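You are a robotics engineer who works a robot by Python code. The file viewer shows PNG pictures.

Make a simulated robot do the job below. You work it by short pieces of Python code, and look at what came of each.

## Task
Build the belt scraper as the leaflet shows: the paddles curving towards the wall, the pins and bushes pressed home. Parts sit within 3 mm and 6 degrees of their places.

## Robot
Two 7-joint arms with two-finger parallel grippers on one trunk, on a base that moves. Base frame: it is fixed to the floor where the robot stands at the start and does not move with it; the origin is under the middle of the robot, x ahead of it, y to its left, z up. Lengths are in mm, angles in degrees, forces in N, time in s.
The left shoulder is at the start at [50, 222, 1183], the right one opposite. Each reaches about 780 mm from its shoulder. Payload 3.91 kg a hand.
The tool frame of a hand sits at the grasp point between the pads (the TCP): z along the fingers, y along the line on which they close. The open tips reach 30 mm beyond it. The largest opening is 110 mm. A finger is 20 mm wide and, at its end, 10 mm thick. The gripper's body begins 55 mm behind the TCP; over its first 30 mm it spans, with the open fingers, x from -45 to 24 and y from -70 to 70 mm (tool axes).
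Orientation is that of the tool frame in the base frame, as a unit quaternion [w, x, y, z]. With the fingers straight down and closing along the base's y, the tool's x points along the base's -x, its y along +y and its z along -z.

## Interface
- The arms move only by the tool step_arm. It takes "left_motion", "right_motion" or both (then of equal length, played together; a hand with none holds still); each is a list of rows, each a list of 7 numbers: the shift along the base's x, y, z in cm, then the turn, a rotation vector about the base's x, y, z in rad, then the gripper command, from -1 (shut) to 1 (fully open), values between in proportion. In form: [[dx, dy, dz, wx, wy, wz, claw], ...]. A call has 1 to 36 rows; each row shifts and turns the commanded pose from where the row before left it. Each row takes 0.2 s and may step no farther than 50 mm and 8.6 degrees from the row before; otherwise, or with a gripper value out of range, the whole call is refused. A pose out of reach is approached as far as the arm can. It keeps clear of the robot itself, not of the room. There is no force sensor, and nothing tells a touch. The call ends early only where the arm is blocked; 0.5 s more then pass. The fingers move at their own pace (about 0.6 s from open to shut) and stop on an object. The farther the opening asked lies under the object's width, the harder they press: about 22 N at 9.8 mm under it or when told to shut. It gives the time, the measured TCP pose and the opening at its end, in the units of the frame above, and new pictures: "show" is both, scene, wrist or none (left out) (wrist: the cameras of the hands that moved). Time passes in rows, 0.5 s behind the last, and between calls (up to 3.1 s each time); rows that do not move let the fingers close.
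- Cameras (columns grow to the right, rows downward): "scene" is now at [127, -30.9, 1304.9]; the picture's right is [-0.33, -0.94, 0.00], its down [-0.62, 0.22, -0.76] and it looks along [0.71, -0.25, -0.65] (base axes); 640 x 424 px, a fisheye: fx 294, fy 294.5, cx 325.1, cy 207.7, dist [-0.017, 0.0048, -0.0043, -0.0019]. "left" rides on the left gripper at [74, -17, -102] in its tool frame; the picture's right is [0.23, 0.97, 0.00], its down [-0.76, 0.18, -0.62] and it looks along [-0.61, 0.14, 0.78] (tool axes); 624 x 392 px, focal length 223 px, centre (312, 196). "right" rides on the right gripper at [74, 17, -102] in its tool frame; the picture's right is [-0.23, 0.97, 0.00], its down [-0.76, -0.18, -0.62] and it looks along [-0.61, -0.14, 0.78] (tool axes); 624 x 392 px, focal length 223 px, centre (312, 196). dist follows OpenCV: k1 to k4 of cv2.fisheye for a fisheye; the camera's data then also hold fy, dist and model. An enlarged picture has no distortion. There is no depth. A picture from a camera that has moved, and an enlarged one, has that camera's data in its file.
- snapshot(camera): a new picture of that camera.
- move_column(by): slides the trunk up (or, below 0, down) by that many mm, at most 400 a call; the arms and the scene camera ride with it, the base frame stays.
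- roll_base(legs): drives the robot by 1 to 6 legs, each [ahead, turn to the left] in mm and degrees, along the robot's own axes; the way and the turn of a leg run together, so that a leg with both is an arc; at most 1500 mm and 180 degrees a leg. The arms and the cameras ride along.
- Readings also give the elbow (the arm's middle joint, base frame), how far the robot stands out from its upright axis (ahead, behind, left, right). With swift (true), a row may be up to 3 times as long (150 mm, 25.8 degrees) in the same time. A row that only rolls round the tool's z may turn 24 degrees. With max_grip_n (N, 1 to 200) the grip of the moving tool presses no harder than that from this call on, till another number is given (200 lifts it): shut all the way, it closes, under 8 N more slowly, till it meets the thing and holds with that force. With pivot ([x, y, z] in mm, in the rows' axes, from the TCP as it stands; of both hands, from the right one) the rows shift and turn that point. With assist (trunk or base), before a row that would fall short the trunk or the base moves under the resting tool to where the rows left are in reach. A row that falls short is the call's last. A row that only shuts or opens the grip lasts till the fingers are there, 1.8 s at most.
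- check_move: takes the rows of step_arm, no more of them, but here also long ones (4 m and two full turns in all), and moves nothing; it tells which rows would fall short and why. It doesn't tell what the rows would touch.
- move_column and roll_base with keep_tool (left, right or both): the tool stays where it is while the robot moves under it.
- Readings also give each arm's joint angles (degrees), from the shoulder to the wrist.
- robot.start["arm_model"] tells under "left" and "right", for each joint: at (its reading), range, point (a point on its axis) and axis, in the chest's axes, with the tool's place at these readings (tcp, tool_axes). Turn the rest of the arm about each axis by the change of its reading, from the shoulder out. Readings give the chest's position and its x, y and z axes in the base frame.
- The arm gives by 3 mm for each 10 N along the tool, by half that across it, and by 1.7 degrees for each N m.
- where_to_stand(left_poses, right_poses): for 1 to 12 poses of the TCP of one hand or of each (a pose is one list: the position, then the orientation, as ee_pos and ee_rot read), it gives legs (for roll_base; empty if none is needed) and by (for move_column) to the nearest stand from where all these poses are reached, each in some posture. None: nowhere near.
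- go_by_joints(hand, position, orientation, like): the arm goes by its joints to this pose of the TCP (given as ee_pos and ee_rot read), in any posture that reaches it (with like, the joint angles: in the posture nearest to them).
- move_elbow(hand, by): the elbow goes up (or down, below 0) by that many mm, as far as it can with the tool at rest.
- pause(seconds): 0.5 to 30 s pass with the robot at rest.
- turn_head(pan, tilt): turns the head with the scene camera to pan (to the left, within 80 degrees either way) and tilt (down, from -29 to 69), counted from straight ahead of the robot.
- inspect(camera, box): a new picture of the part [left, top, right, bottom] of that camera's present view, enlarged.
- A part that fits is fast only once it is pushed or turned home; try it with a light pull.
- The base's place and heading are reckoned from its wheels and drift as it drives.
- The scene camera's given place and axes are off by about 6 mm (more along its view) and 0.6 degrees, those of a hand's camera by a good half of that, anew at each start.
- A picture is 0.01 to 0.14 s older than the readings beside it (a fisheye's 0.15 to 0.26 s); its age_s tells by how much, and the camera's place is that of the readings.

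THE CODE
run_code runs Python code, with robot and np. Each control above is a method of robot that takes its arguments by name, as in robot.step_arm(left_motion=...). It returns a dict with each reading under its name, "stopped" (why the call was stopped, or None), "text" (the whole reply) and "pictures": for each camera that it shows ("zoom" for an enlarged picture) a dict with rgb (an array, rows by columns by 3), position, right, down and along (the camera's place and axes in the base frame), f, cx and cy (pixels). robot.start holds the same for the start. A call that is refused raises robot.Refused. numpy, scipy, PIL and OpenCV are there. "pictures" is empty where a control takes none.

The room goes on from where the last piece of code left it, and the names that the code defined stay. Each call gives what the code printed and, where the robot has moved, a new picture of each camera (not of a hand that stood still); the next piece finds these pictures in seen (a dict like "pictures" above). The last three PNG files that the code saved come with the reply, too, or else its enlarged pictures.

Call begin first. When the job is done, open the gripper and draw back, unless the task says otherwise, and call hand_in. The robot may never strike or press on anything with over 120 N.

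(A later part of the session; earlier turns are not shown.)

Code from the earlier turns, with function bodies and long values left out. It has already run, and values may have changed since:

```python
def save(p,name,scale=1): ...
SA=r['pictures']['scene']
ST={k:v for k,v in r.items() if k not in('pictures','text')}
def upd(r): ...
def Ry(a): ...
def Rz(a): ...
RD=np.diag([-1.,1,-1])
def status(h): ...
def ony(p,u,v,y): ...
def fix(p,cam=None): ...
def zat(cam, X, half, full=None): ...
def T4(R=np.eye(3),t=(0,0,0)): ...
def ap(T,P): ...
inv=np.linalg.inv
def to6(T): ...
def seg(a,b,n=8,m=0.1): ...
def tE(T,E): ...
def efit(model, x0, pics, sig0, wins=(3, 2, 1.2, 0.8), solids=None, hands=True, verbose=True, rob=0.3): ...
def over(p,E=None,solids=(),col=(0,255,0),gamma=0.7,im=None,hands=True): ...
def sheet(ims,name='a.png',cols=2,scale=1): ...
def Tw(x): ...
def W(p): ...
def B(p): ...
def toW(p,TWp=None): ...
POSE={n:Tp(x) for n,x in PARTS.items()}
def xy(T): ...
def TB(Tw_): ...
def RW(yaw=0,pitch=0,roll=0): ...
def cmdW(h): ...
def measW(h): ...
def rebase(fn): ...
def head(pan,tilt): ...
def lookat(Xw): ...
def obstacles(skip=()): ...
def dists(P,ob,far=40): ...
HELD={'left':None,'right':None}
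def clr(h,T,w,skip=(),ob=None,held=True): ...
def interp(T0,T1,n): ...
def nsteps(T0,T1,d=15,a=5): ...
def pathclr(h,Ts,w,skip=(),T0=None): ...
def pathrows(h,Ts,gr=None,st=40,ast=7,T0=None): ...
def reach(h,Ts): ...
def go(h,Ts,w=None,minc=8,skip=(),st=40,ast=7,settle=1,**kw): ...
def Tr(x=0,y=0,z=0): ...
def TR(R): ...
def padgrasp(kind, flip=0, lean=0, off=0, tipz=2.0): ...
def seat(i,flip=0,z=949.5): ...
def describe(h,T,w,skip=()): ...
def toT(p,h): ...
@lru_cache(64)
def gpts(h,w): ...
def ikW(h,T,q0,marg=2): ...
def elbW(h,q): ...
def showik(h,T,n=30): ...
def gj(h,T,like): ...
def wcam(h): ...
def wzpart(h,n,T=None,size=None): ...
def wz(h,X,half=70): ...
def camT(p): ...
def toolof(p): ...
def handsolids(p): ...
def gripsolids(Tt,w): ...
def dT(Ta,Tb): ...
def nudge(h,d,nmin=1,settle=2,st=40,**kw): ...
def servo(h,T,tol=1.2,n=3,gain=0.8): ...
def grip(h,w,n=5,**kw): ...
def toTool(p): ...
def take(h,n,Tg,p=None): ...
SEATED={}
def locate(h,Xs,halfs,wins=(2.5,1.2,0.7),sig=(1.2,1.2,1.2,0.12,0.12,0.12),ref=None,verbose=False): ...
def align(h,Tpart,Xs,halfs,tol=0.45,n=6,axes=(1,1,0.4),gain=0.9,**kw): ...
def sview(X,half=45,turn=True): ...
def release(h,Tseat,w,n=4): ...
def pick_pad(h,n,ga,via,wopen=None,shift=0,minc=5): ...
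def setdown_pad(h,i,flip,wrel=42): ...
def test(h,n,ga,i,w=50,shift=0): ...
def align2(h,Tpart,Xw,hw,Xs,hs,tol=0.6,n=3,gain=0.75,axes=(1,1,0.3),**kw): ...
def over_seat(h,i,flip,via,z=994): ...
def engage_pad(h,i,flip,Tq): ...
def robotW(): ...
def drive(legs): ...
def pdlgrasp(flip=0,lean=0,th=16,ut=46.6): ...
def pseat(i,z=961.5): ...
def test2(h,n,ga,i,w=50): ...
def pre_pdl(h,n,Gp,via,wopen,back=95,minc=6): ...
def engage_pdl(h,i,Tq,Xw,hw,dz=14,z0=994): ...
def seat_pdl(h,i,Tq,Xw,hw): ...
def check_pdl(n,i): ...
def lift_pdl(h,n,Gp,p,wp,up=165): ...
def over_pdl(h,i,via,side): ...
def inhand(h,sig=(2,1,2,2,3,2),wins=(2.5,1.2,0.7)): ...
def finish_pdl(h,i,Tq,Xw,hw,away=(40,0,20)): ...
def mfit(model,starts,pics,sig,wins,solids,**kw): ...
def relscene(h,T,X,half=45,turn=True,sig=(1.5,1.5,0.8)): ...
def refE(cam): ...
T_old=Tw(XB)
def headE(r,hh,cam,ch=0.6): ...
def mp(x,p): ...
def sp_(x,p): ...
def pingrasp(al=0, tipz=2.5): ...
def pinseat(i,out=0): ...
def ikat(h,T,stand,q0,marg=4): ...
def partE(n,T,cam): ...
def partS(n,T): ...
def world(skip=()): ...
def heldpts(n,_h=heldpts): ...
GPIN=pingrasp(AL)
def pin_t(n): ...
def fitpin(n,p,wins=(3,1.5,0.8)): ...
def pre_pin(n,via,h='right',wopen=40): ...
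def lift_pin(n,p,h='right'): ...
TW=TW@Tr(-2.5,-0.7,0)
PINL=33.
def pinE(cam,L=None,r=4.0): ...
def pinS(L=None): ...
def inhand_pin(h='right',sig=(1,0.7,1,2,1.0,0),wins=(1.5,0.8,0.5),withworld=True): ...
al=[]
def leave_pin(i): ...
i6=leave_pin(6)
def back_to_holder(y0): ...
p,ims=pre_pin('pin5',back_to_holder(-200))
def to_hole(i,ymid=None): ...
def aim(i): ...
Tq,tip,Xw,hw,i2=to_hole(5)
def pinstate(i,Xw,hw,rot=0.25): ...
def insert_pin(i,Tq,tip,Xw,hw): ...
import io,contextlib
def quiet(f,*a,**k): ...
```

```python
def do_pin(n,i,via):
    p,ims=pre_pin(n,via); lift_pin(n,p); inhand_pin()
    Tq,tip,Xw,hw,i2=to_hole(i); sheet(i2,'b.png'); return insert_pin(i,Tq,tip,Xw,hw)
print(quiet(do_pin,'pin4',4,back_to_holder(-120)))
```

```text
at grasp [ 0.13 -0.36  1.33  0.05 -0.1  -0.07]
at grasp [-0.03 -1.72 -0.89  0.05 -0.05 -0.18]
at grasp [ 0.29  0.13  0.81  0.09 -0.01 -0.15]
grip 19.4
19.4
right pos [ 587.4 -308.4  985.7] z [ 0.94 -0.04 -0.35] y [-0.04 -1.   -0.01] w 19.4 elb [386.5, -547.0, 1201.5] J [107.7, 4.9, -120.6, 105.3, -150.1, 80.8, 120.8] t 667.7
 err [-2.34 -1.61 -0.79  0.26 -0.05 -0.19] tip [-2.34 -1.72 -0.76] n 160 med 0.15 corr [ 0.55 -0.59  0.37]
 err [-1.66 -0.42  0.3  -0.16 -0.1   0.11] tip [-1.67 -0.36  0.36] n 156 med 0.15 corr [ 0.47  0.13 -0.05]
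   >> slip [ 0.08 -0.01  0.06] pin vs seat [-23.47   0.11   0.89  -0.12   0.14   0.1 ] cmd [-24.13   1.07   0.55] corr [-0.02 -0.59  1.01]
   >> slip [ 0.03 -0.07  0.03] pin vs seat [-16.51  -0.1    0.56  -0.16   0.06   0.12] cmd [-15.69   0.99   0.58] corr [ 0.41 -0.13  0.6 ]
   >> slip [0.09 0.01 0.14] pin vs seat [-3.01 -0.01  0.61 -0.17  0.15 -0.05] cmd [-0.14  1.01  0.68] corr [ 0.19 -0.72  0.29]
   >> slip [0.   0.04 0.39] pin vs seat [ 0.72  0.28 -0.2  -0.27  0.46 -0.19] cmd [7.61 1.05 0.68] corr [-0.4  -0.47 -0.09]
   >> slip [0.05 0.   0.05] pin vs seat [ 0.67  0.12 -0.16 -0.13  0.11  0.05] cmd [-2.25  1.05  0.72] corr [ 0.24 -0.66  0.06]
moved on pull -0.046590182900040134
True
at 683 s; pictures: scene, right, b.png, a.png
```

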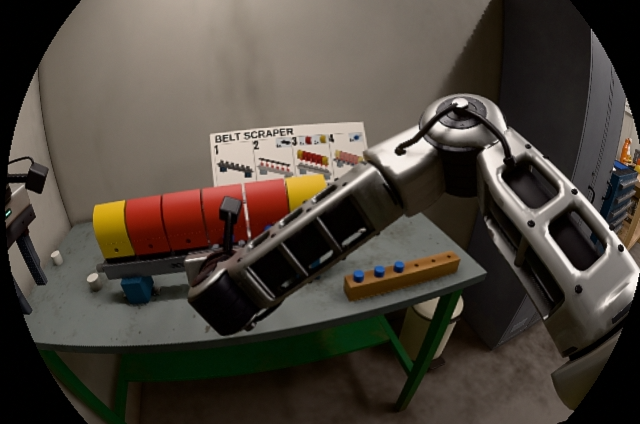

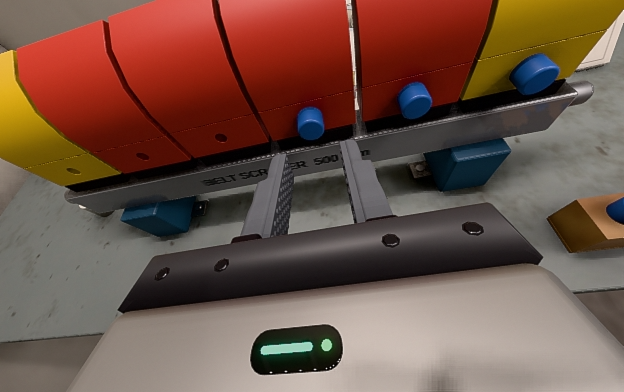

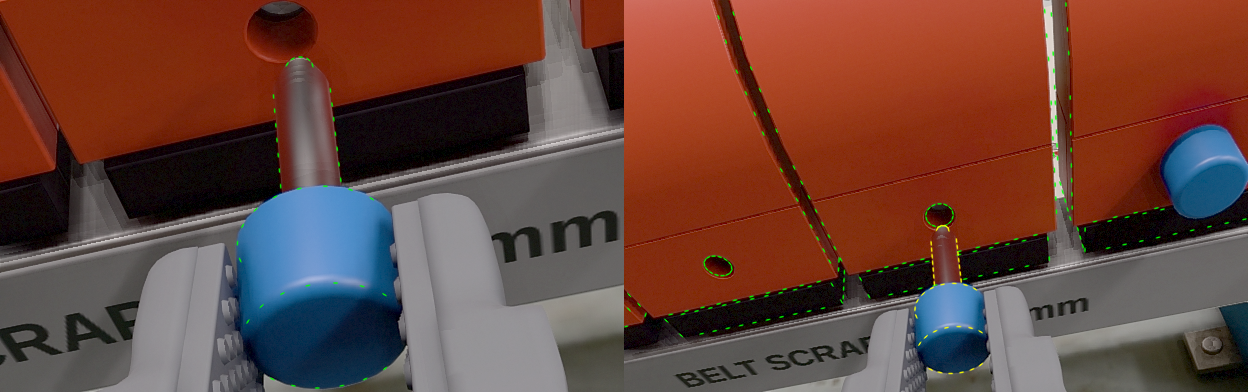

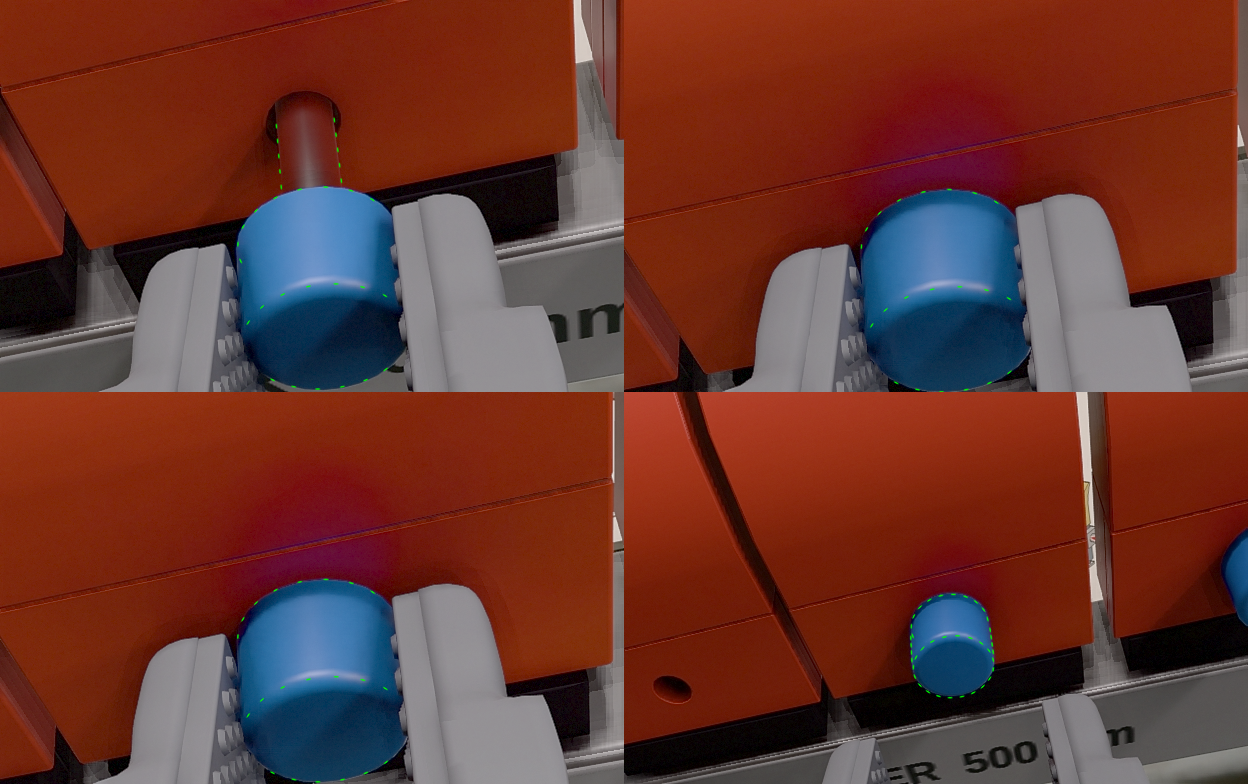

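```python
for T in (T4(RW(90),(-370,250,1000)),T4(RW(90),(-340,260,1020))):
    m=reach('left',[T]); print(m)
    if not m: break
go('left',T); status('left'); print(W(ST['left_elbow']))
print(quiet(do_pin,'pin3',3,back_to_holder(-40)))
```

```text
None
left pos [ 322.7   -4.8 1000.9] z [ 0.  0. -1.] y [-1.    0.05  0.  ] w 48.0 elb [150.6, 216.8, 1123.4] J [108.4, 91.8, -88.1, 143.2, -73.9, 102.5, -36.8] t 684.3
[-552.11  461.09 1123.4 ]
at grasp [ 0.35 -1.4  -0.18 -0.25 -0.13 -0.16]
at grasp [-1.14 -0.18  0.07 -0.22 -0.13 -0.1 ]
at grasp [-0.09 -0.56  0.24 -0.23 -0.15 -0.13]
grip 19.4
19.4
right pos [ 594.3 -228.9  987.1] z [ 0.93 -0.05 -0.35] y [-0.05 -1.   -0.  ] w 19.4 elb [379.9, -460.2, 1209.5] J [110.0, -11.7, -122.0, 89.6, -139.5, 77.2, 121.7] t 704.4
 err [-0.44 -2.88  1.12  0.23  0.01 -0.43] tip [-0.44 -3.13  1.11] n 140 med 0.15 corr [1.07 0.06 0.01]
 err [ 0.16 -1.41  0.69 -0.27  0.19  0.12] tip [ 0.16 -1.35  0.58] n 133 med 0.11 corr [ 1.37 -0.37  0.03]
 err [-0.03 -0.54  0.69  0.22  0.05  0.11] tip [-0.03 -0.48  0.67] n 138 med 0.13 corr [ 1.17 -0.25  0.62]
 err [-0.32 -0.5   0.88  0.25  0.04  0.23] tip [-0.32 -0.37  0.86] n 133 med 0.10 corr [ 1.49 -0.16  0.61]
 err [-0.72  0.62 -0.25 -0.45 -0.27 -0.44] tip [-0.72  0.36 -0.1 ] n 140 med 0.10 corr [ 1.18  0.1  -0.29]
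   >> slip [ 0.05 -0.03  0.05] pin vs seat [-25.55   1.71  -1.34  -0.48  -0.3   -0.45] cmd [-26.09   2.73  -1.49] corr [ 1.32 -0.09 -0.03]
   >> slip [ 0.04 -0.11  0.07] pin vs seat [-16.13   0.5   -1.09  -0.45  -0.27  -0.51] cmd [-15.61   2.63  -1.45] corr [ 1.   -0.78  0.11]
   >> slip [0.07 0.02 0.06] pin vs seat [-2.89  0.39 -0.68 -0.47 -0.18 -0.49] cmd [-0.06  2.65 -1.38] corr [0.68 0.34 0.45]
   >> slip [-0.07  0.05  0.12] pin vs seat [ 0.57  0.45 -0.54 -0.27  0.19 -0.56] cmd [ 7.88  2.7  -1.45] corr [ 1.83 -0.3   0.29]
   >> slip [-0.04  0.05 -0.11] pin vs seat [ 0.65  0.31 -0.72 -0.05 -0.51 -0.25] cmd [-2.09  2.75 -1.49] corr [ 0.92  0.62 -0.48]
moved on pull 0.08507974701449683
True
at 722 s; pictures: scene, right, left, b.png, a.png
```

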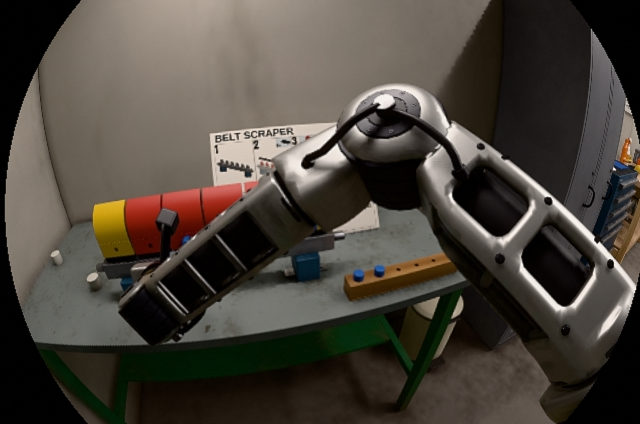

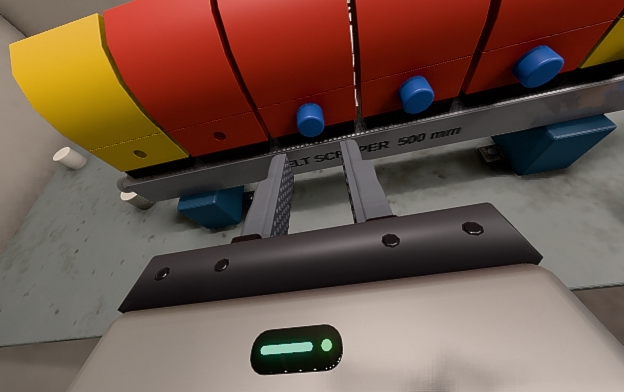

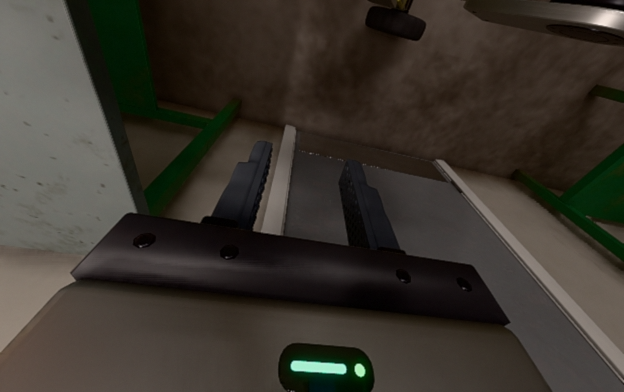

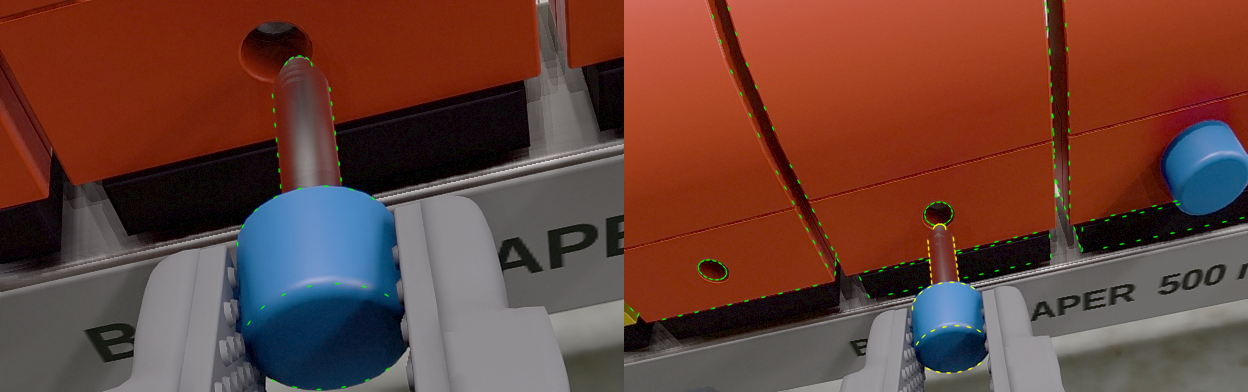

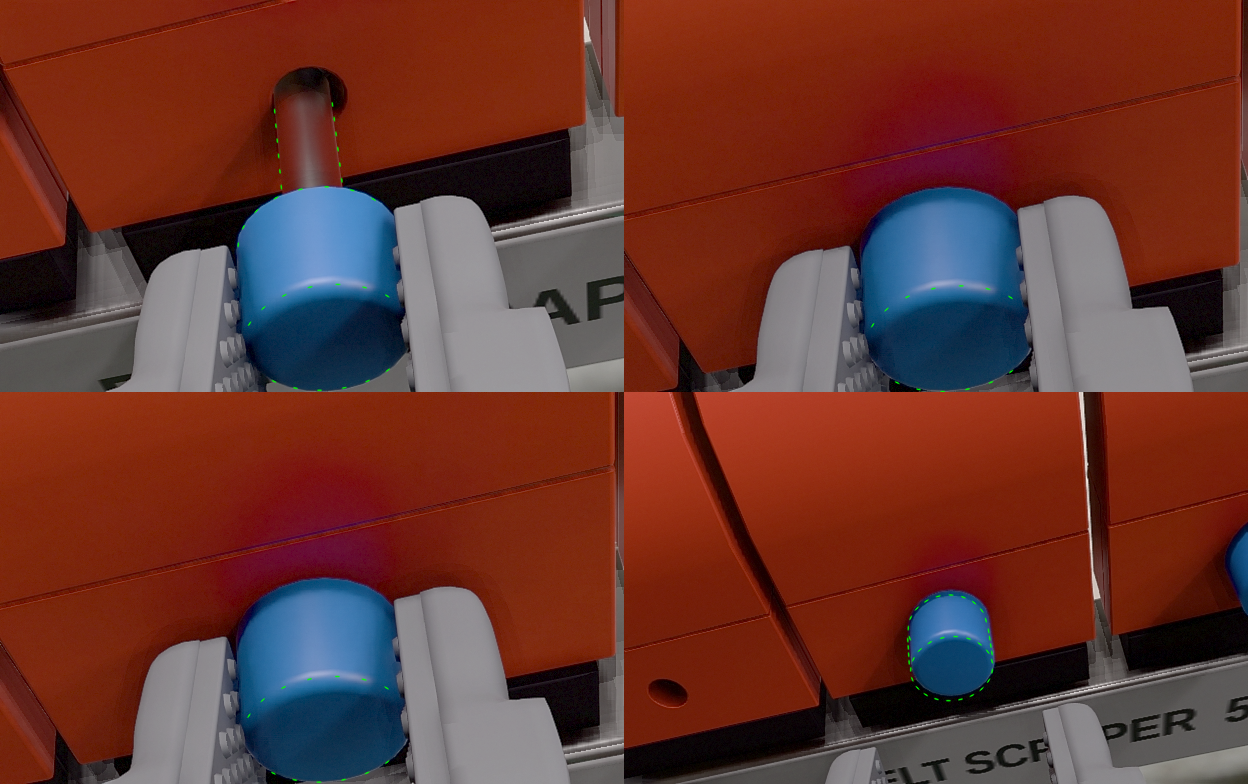

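```python
go('right',[Tr(-40,0,15)@cmdW('right'),T4(Ry(-35)@RW(180),(-160,-250,1020)),T4(RW(-170),(-220,-400,1020))])
drive([[0,19.5]])
def relocate2(wins=(6,3,1.5,0.8)):
    global TW
    s=lookat([0,0,960]); ps=[zat('scene',B([0,y,980]),58,s) for y in(170,0,-170)]
    x0=np.r_[xy(TW),0]; ws=world(); f=lambda x: Tr(z=x[3])@Tw(x)
    x,info=efit(lambda x,p:tE(f(x),refE(ap(inv(f(x)),p['position']))),x0,ps,[10,10,2,1.5],wins,solids=lambda x,p:[ap(f(x),v) for v in ws])
    print('shift',x-x0); TW=Tw(x); print('robot in W',robotW())
    sheet([over(p,tE(f(x),refE(ap(inv(f(x)),p['position']))),[ap(f(x),v) for v in ws]) for p in ps],cols=3,scale=0.75)
relocate2(); status('right'); print(measW('right')[:3,3],W(ST['left_elbow']))
```

```text
robot [-614.26  -59.3    19.35]
fit [ 680.14 -267.23   -2.21    0.49] n 390 med 0.27 inl 0.73 sd [0.21 0.06 0.04 0.12]
shift [0.81 3.69 0.61 0.49]
robot in W [-615.53  -56.26   18.76]
right pos [ 539.2 -514.  1018.5] z [-0. -0. -1.] y [ 0.45 -0.89  0.  ] w 34.3 elb [345.9, -728.4, 1194.4] J [132.8, 68.0, -123.9, 107.8, -74.0, 91.9, 25.3] t 728.5
[-131.31 -252.03 1018.5 ] [-725.24  452.58 1119.9 ]
at 729 s; pictures: scene, right, left, a.png
```

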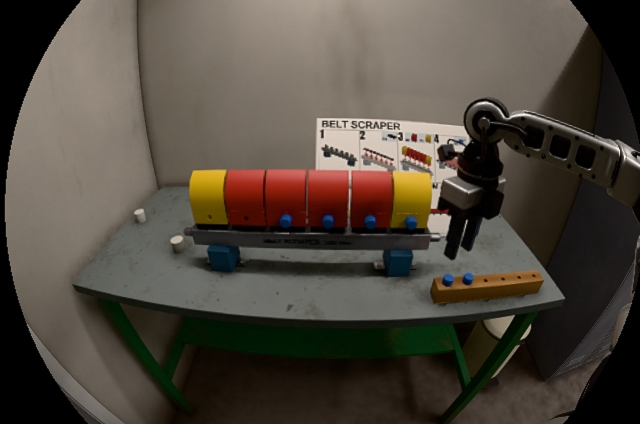

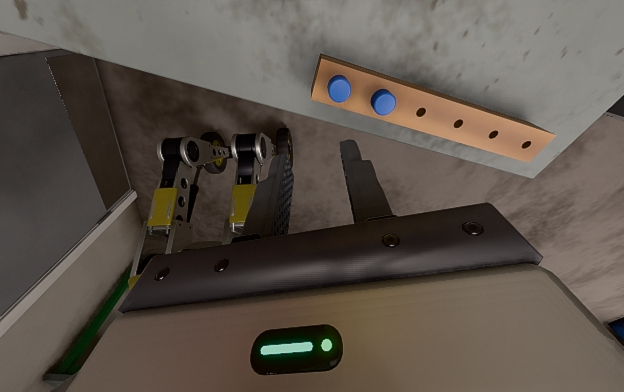

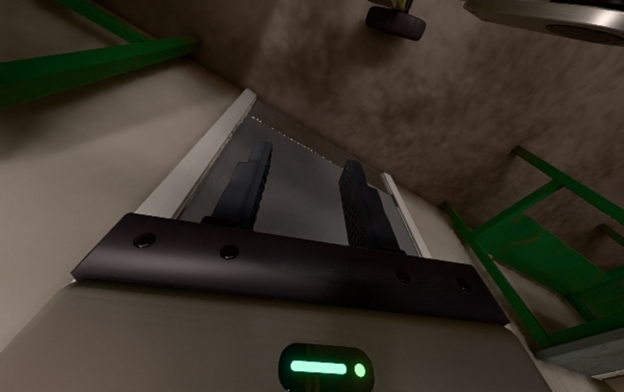

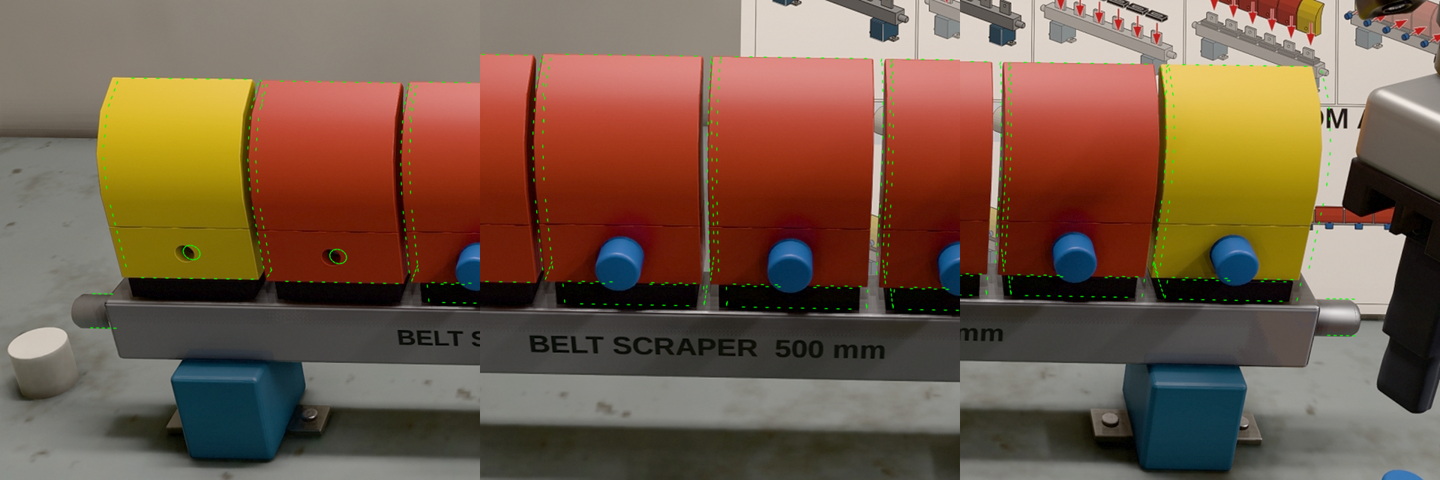

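```python
def relocate2(dys=(0,4,-4,8,-8)):
    global TW
    s=lookat([0,0,960]); ps=[zat('scene',B([0,y,980]),58,s) for y in(170,0,-170)]
    x0=np.r_[xy(TW),0]; ws=world(); f=lambda x: Tr(z=x[3])@Tw(x); RE=refE(ap(inv(TW),ps[0]['position']))
    x,info=mfit(lambda x,p:tE(f(x),RE),[x0+[0,d,0,0] for d in dys],ps,[10,10,2,1.0],(3,1.5,0.8),lambda x,p:[ap(f(x),v) for v in ws])
    print('shift',x-x0,info); TW=Tw(x); print('robot in W',robotW())
    sheet([over(p,tE(f(x),RE),[ap(f(x),v) for v in ws]) for p in ps],cols=3,scale=0.75)
relocate2()
for n in('pin1','pin2'):
    p=wzpart('right',n); fitpin(n,p,(5,2.5,1.2,0.8))
```

```text
shift [0.23 3.85 0.01 0.58] {'n': 684, 'med': 0.240157081276544, 'inl': 0.8947368421052632, 'sd': array([0.11, 0.03, 0.03, 0.07])}
robot in W [-615.63  -59.99   18.75]
fit [-100.84 -272.26  889.  ] n 38 med 0.18 inl 1.00 sd [0.13 0.13 0.  ]
fit [-100.96 -317.3   889.  ] n 39 med 0.18 inl 1.00 sd [0.11 0.14 0.  ]
at 730 s; pictures: scene, a.png
```

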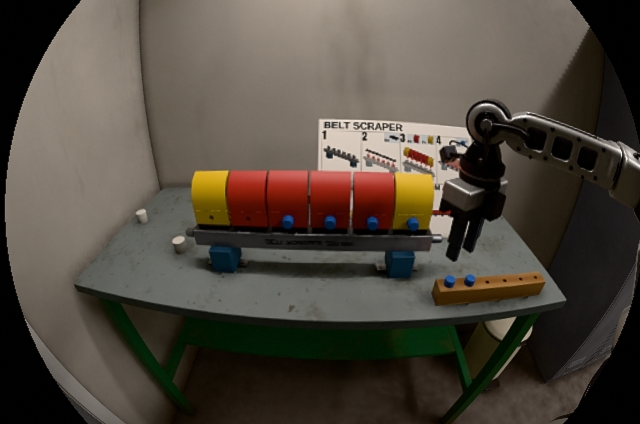

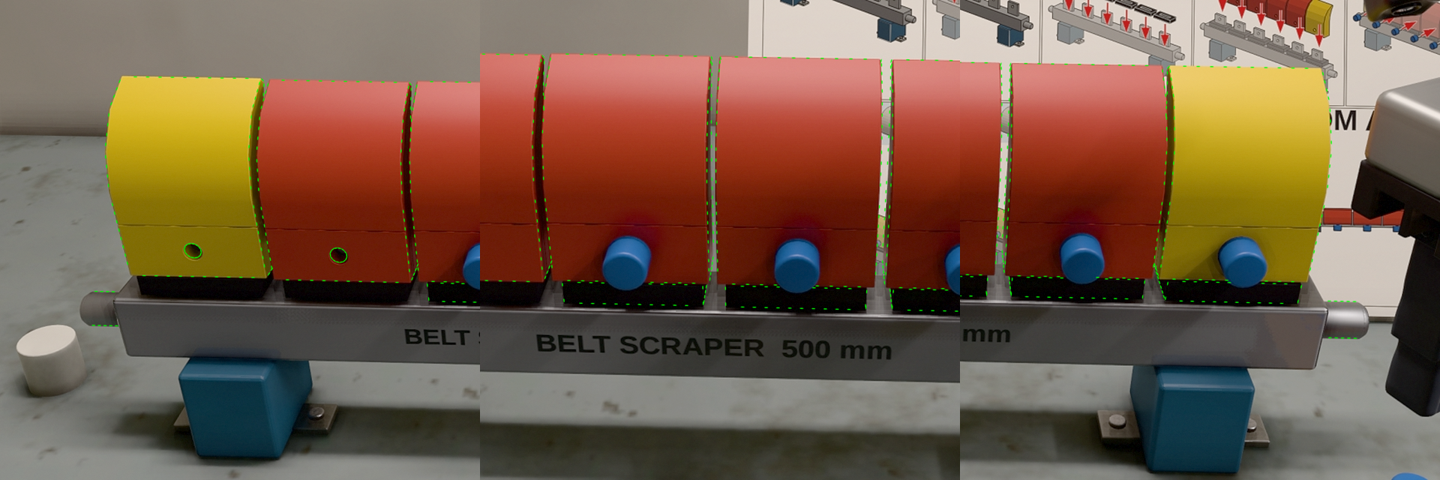

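```python
print(quiet(do_pin,'pin2',2,[T4(RW(-120),(-110,-300,1010))]))
```

```text
at grasp [ 1.97 -0.59  1.47  0.12 -0.33 -0.32]
at grasp [ 0.47 -0.44 -0.46 -0.3   0.22 -0.22]
grip 19.2
19.2
right pos [ 594.6 -138.8  987.5] z [ 0.94 -0.03 -0.35] y [-0.03 -1.    0.  ] w 19.2 elb [441.8, -387.6, 1187.4] J [106.4, -2.8, -120.1, 90.0, -137.8, 89.4, 121.3] t 747.7
 err [-3.82  1.35  0.74 -0.22 -0.25 -0.13] tip [-3.82  1.28  0.89] n 129 med 0.15 corr [-0.36 -0.22  0.23]
 err [-1.74  0.18  0.66 -0.18 -0.24 -0.07] tip [-1.74  0.14  0.8 ] n 128 med 0.14 corr [-0.55 -0.41  0.8 ]
 err [ 0.15  0.06 -0.45  0.07  0.01 -0.16] tip [ 0.15 -0.03 -0.46] n 128 med 0.12 corr [-0.38  0.1   0.26]
   >> slip [ 0.06 -0.01  0.05] pin vs seat [-24.83   1.22  -0.25   0.03  -0.09  -0.08] cmd [-24.18  -0.87  -0.25] corr [-0.46  0.62  0.65]
   >> slip [ 0.01 -0.1   0.11] pin vs seat [-16.05   0.23  -0.12  -0.03   0.06  -0.07] cmd [-14.46  -0.97  -0.24] corr [-0.08  0.12  0.09]
   >> slip [0.13 0.04 0.18] pin vs seat [-5.55  0.24  0.13 -0.07  0.19 -0.11] cmd [-0.18 -0.92 -0.12] corr [-0.34 -0.12  0.55]
   >> slip [-0.02  0.04  0.03] pin vs seat [ 0.48  0.19  0.37 -0.08  0.32 -0.01] cmd [ 7.97 -0.88 -0.13] corr [-0.1   0.16 -1.46]
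   >> slip [ 0.04  0.02 -0.01] pin vs seat [ 0.46  0.14  0.35  0.09 -0.09 -0.01] cmd [-2.19 -0.86 -0.09] corr [-0.79 -0.15 -1.15]
moved on pull -0.019697188947993993
True
at 764 s; pictures: scene, right, b.png, a.png
```

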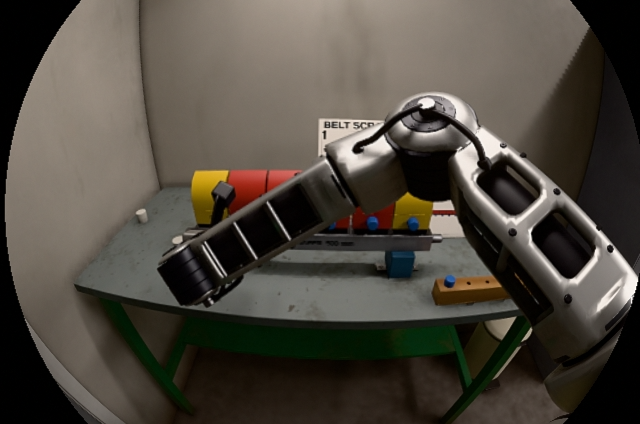

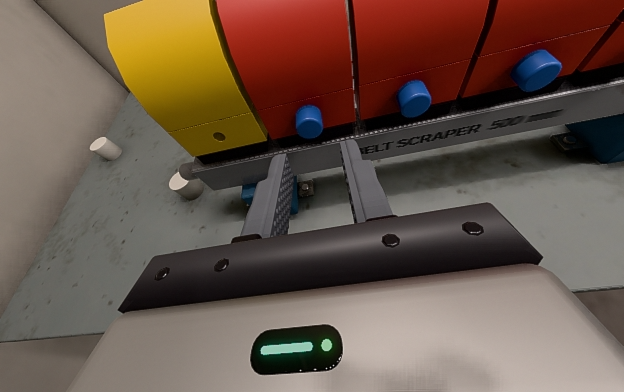

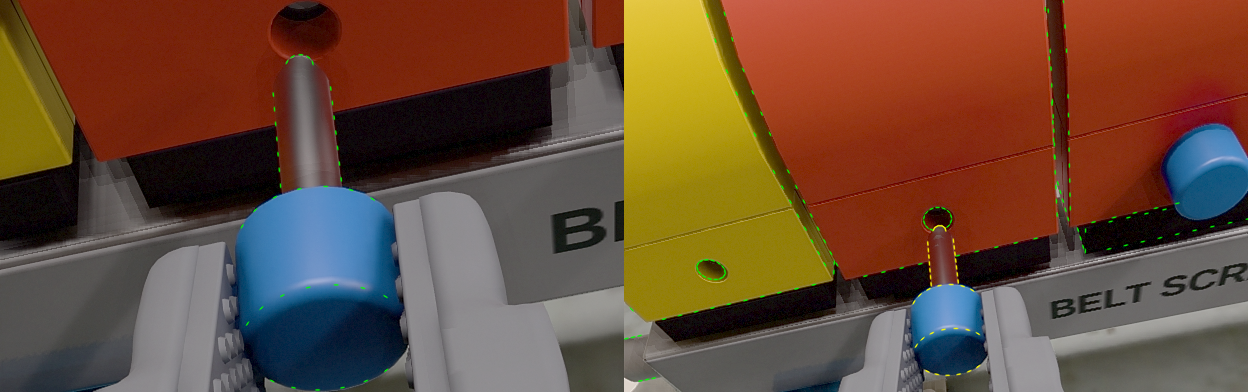

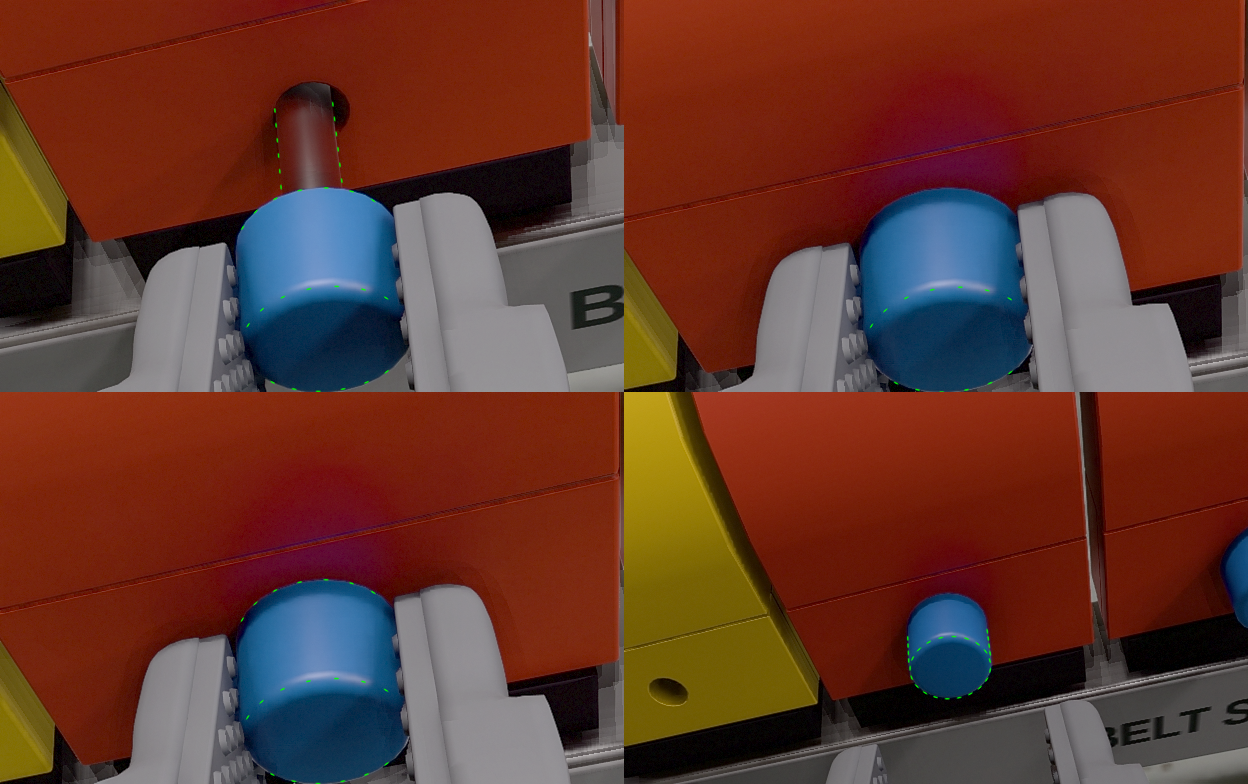

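```python
print(reach('right',[pinseat(1,70)@GPIN,pinseat(1,-9)@GPIN]))
print(quiet(do_pin,'pin1',1,[Tr(-40,0,15)@cmdW('right'),T4(Ry(-35)@RW(180),(-130,-130,1020)),T4(RW(-170),(-130,-330,1020))]))
```

```text
None
at grasp [-0.24  1.9   1.42 -0.06 -0.15  0.4 ]
at grasp [-1.19  0.21  0.64  0.21  0.09 -0.01]
at grasp [-0.14  1.06  0.92  0.19  0.05  0.04]
at grasp [-0.15 -0.06  0.72  0.21  0.04  0.04]
grip 19.4
19.4
right pos [597.4 -57.2 987.7] z [ 0.94 -0.03 -0.35] y [-0.03 -1.    0.  ] w 19.4 elb [406.2, -315.5, 1167.0] J [102.4, -17.8, -120.4, 65.8, -133.1, 84.1, 114.1] t 785.8
 err [-2.1   0.86 -0.16 -0.14  0.12 -0.18] tip [-2.1   0.75 -0.22] n 92 med 0.13 corr [-0.58  1.    0.81]
 err [-1.34  0.15 -0.52 -0.18  0.12 -0.18] tip [-1.34  0.05 -0.59] n 92 med 0.13 corr [-1.18 -0.45 -0.08]
 err [-0.25  0.15  0.83 -0.15  0.2  -0.22] tip [-0.25  0.03  0.72] n 90 med 0.14 corr [-0.38 -0.41  0.67]
 err [-0.26 -0.66 -0.98 -0.2  -0.39  0.23] tip [-0.26 -0.52 -0.76] n 90 med 0.14 corr [-1.04  0.67 -0.07]
 err [ 0.02  0.56  0.04 -0.14 -0.22  0.21] tip [0.02 0.68 0.17] n 91 med 0.14 corr [-0.62 -0.13  0.02]
   >> slip [ 0.11 -0.02  0.1 ] pin vs seat [-25.03   0.56   0.28  -0.15  -0.25   0.31] cmd [-25.14  -0.67   0.8 ] corr [-1.01 -0.02 -0.07]
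   >> slip [ 0.09 -0.02  0.09] pin vs seat [-17.47  -0.19   0.37   0.19   0.28  -0.09] cmd [-15.19  -0.69   0.89] corr [-0.48 -0.   -0.3 ]
   >> slip [ 0.11 -0.    0.21] pin vs seat [-6.24  0.04  0.56  0.16  0.38  0.03] cmd [-0.21 -0.69  1.  ] corr [-0.84  0.57 -0.85]
   >> slip [ 0.03 -0.04  0.1 ] pin vs seat [ 0.66  0.13  0.58  0.14  0.5  -0.19] cmd [ 7.9  -0.74  1.03] corr [-0.58  0.43  0.03]
   >> slip [0.08 0.03 0.04] pin vs seat [ 0.61 -0.18  0.34  0.3  -0.01  0.46] cmd [-2.24 -0.71  1.11] corr [-0.75  0.24  0.05]
moved on pull -0.045997062769309593
True
at 803 s; pictures: scene, right, b.png, a.png
```

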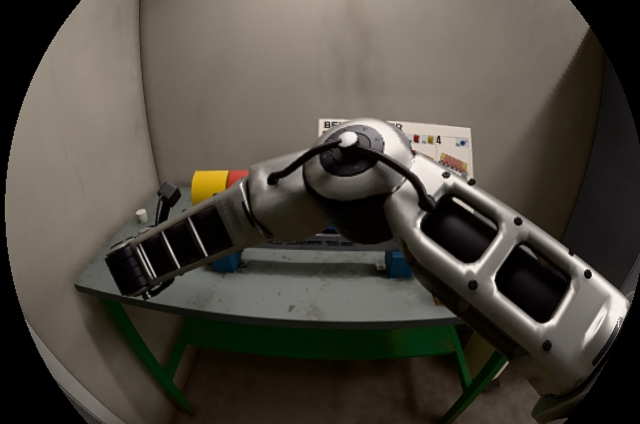

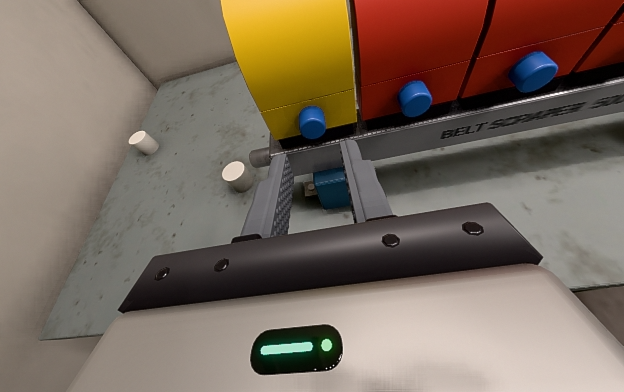

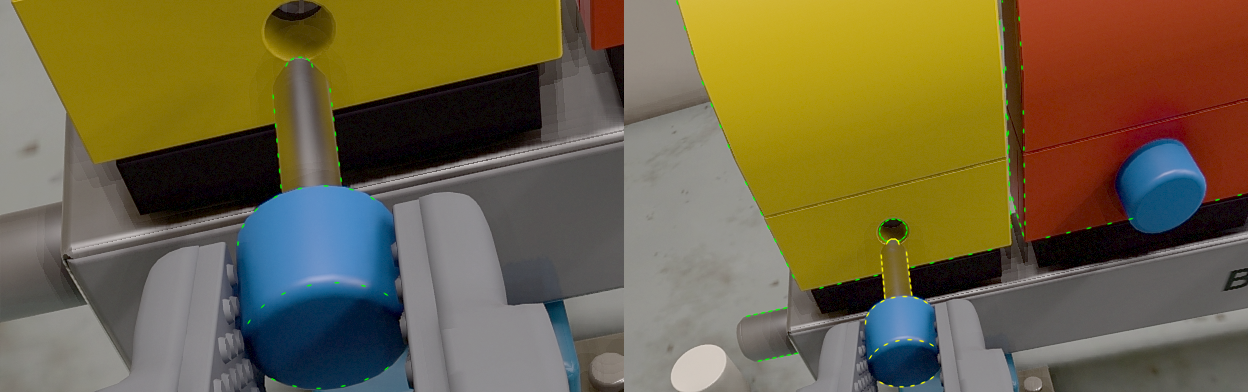

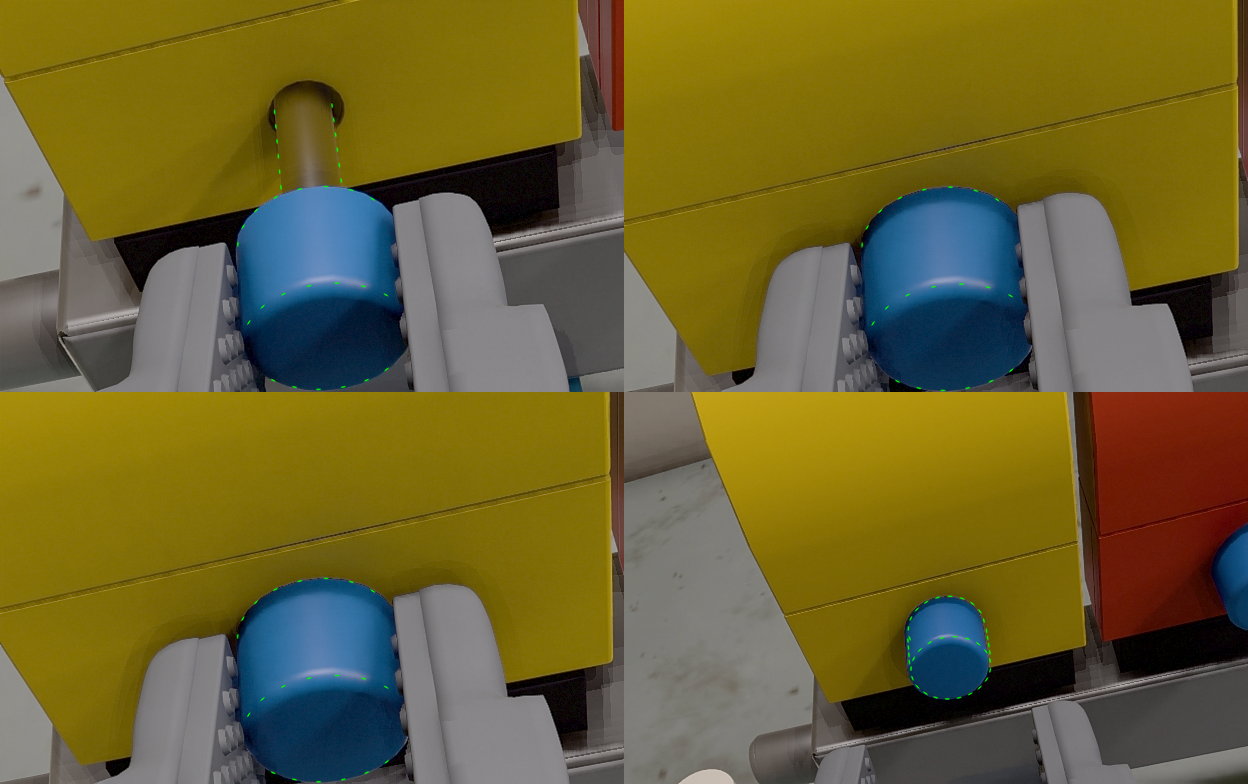

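```python
go('right',[Tr(-40,0,15)@cmdW('right'),T4(Ry(-35)@RW(180),(-150,-100,1020)),T4(RW(-150),(-230,-290,1020)),T4(RW(-72),(-270,-310,1020))])
x,y,hd=robotW(); drive([[0,-hd*0.97]])
r=rebase(lambda: robot.move_column(by=63))
x,y,hd=robotW(); d=-355-x
for h in('left','right'): print(h,measW(h)[:3,3],pathclr(h,[Tr(x=d)@measW(h)],50,T0=measW(h)))
```

```text
robot [-616.64  -59.63   -0.36]
left [-370.42  246.64 1062.2 ] {}
right [-372.57 -408.52 1081.3 ] {}
at 812 s; pictures: scene, right, left
```

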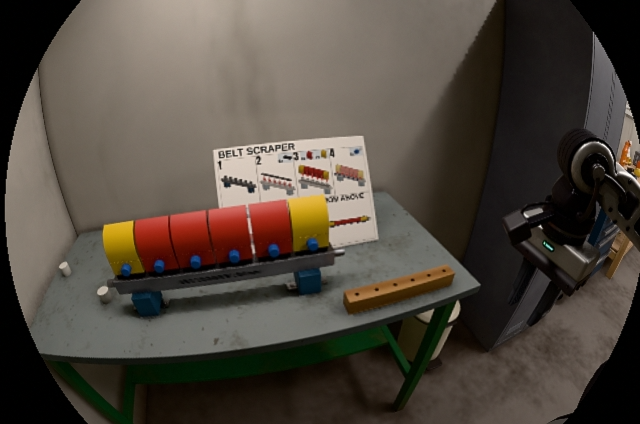

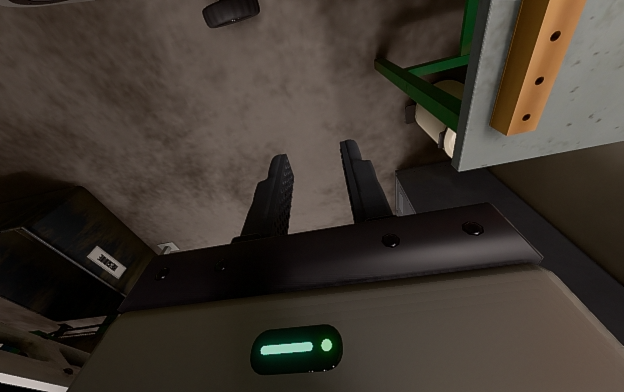

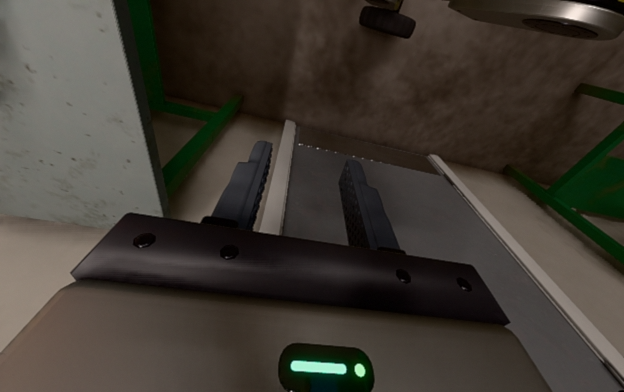

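```python
print(ST['stands out'],W(ST['left_elbow']))
r=upd(robot.move_elbow(hand='left',by=150.)); print(r['stopped'],ST['stands out'],W(ST['left_elbow']))
s=head(70,25); sw=toW(s)
print([ (y,ony(toW(fix(SA,'scene'),T_old),291,83,y)) for y in (550,570,590)])
im=over(sw,np.vstack([seg((-448+(y-569)*0.65,y,950),(-448+(y-569)*0.65,y,1260),20,0) for y in (550,570,590)]),hands=False); save(im,'a.png',1.5)
```

```text
[301.0, 293.0, 582.0, 583.0] [-550.19  458.6  1180.  ]
None [301.0, 293.0, 552.0, 583.0] [-587.66  415.53 1328.2 ]
[(550, array([-462.11,  550.  , 1275.23])), (570, array([-450.36,  570.  , 1271.02])), (590, array([-438.61,  590.  , 1266.82]))]
at 817 s; pictures: scene, a.png
```

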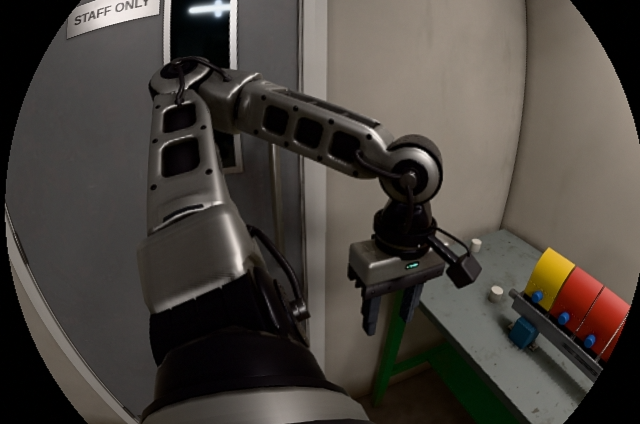

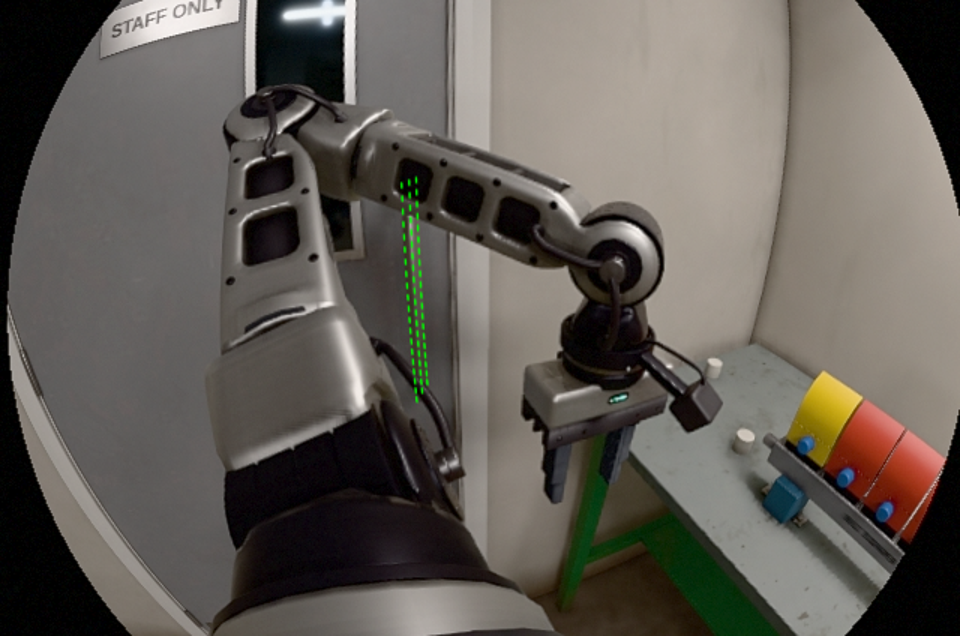

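```python
x,y,hd=robotW(); drive([[-352-x,-hd]])
relocate2()
BH=31.3
def bushgrasp(al=0,tipz=7):
    R=Rz(180)@RD@Ry(-al); c=np.array([0,0,20.]); zt=tipz+10*abs(np.sin(np.radians(al)))
    tip=c+R[:,2]*(zt-c[2])/R[2,2]; return T4(R,tip-30*R[:,2])
def bseat(k,out=0,z=929.5):
    # bush z points outwards, its +x (camera side) up
    R=np.stack([[0,0,1.],np.cross([0,k,0],[0,0,1.]),[0,k,0]],1); return T4(R,(0,k*(250+out),z))
def show_ik(h,nm,T,w,skip=(),j7=0):
    q,e=ikW(h,T,[105,50,-105,100,-80,80,j7]); print(nm,'z',T[:3,2],'x',T[:3,0],q.round(),round(e,1),elbW(h,q).round(),clr(h,T,w,skip))
GB=bushgrasp(20)
for az in(180,135,0,-45,90,45): show_ik('left','b1 az%d'%az,POSE['bush1']@TR(Rz(az))@bushgrasp(0),55,('bush1','table'),-150+((az+180)%360))
show_ik('left','drop',Tr(-108,-90,850)@TR(Rz(-90))@bushgrasp(0),50,('table',))
show_ik('right','pickR',Tr(-108,-90,850)@TR(Rz(90))@GB,55,('table',))
show_ik('right','insR',bseat(-1)@GB,50); show_ik('right','preR',bseat(-1,45)@GB,50)
for az in(-135,-110): show_ik('left','b2',POSE['bush2']@TR(Rz(az))@GB,55,('bush2','table'),-100)
show_ik('left','insL',bseat(1)@GB,50,('bush1',)); show_ik('left','preL',bseat(1,45)@GB,50,('bush1',))
```

```text
robot [-355.11  -60.59   -0.01]
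shift [-3.23 -7.14 -0.75  0.6 ] {'n': 505, 'med': 0.25819793339744596, 'inl': 0.902970297029703, 'sd': array([0.08, 0.04, 0.02, 0.09])}
robot in W [-351.13  -58.04    0.74]
b1 az180 z [ 0.  0. -1.] x [-1.  0.  0.] [  96.   74. -116.  104.  -94.   70. -150.] 0.0 [-210.  448. 1178.] {'stubs': 6.5, 'bar': 24.5, 'Y1': 36.4}
b1 az135 z [ 0.  0. -1.] x [-0.71  0.71  0.  ] [  96.   74. -116.  104.  -94.   70.  165.] 0.0 [-209.  448. 1178.] {'stubs': 4.9, 'bar': 11.1, 'padA': 27.7, 'Y1': 24.3}
b1 az0 z [ 0.  0. -1.] x [ 1. -0.  0.] [  96.   74. -116.  104.  -94.   70.   30.] 0.0 [-209.  448. 1178.] {'stubs': 2.8, 'bar': 24.5, 'Y1': 36.4}
b1 az-45 z [ 0.  0. -1.] x [ 0.71 -0.71  0.  ] [  96.   74. -116.  104.  -94.   70.  -15.] 0.0 [-209.  448. 1178.] {'stubs': 3.5, 'bar': 24.2, 'Y1': 30.1}
b1 az90 z [ 0.  0. -1.] x [0. 1. 0.] [  96.   74. -116.  104.  -94.   70.  120.] 0.0 [-209.  448. 1178.] {'stubs': 7.9, 'bar': 36.5}
b1 az45 z [ 0.  0. -1.] x [0.71 0.71 0.  ] [  96.   74. -116.  104.  -94.   70.   75.] 0.0 [-209.  448. 1178.] {'stubs': 11.8, 'bar': 22.9, 'padA': 37.8, 'Y1': 30.1}
drop z [ 0.  0. -1.] x [ 0. -1.  0.] [  91.    2. -111.  118.  -99.   71.   26.] 0.0 [  -6.  162. 1174.] {'bar': 31.0, 'padE': 36.4, 'padD': 35.9, 'R1': 37.7, 'R4': 37.7, 'pin6': 39.8, 'pin5': 21.8, 'pin4': 21.8}
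pickR z [-0.   -0.34 -0.94] x [ 0.    0.94 -0.34] [  92.    1. -114.  117.  -90.   86.   26.] 0.0 [  -0. -262. 1178.] {'bar': 31.0, 'padE': 36.4, 'padD': 35.9, 'R1': 37.7, 'R4': 37.7, 'pin5': 23.1, 'pin4': 21.8, 'pin3': 39.8}
insR z [-0.    0.94 -0.34] x [0.   0.34 0.94] [  72.   80. -104.  104.  -17.   56. -113.] 0.0 [-227. -568. 1149.] {'holder': 34.9, 'stubs': 15.0, 'bar': 8.6, 'padF': 28.5, 'Y2': 34.3}
preR z [-0.    0.94 -0.34] x [0.   0.34 0.94] [  76.   82. -108.   97.  -15.   64. -117.] 0.0 [-237. -571. 1155.] {'holder': 34.9, 'stubs': 27.5}
b2 z [ 0.24  0.24 -0.94] x [-0.66 -0.66 -0.34] [  88.   61. -114.   53.  -89.   53. -140.] 0.0 [-149.  419. 1164.] {'wallL': 24.0}
b2 z [ 0.12  0.32 -0.94] x [-0.32 -0.88 -0.34] [  88.   55. -115.   48.  -92.   60. -113.] 0.0 [-123.  402. 1162.] {}
insL z [ 0.   -0.94 -0.34] x [-0.   -0.34  0.94] [  77.   81. -110.   84.  -14.   78. -120.] 0.0 [-244.  456. 1155.] {'stubs': 15.0, 'bar': 8.6, 'padA': 28.8, 'Y1': 34.0}
preL z [ 0.   -0.94 -0.34] x [-0.   -0.34  0.94] [  78.   79. -112.   73.  -13.   86. -124.] 0.0 [-238.  455. 1154.] {'stubs': 27.5}
at 821 s; pictures: scene, right, left, a.png
```

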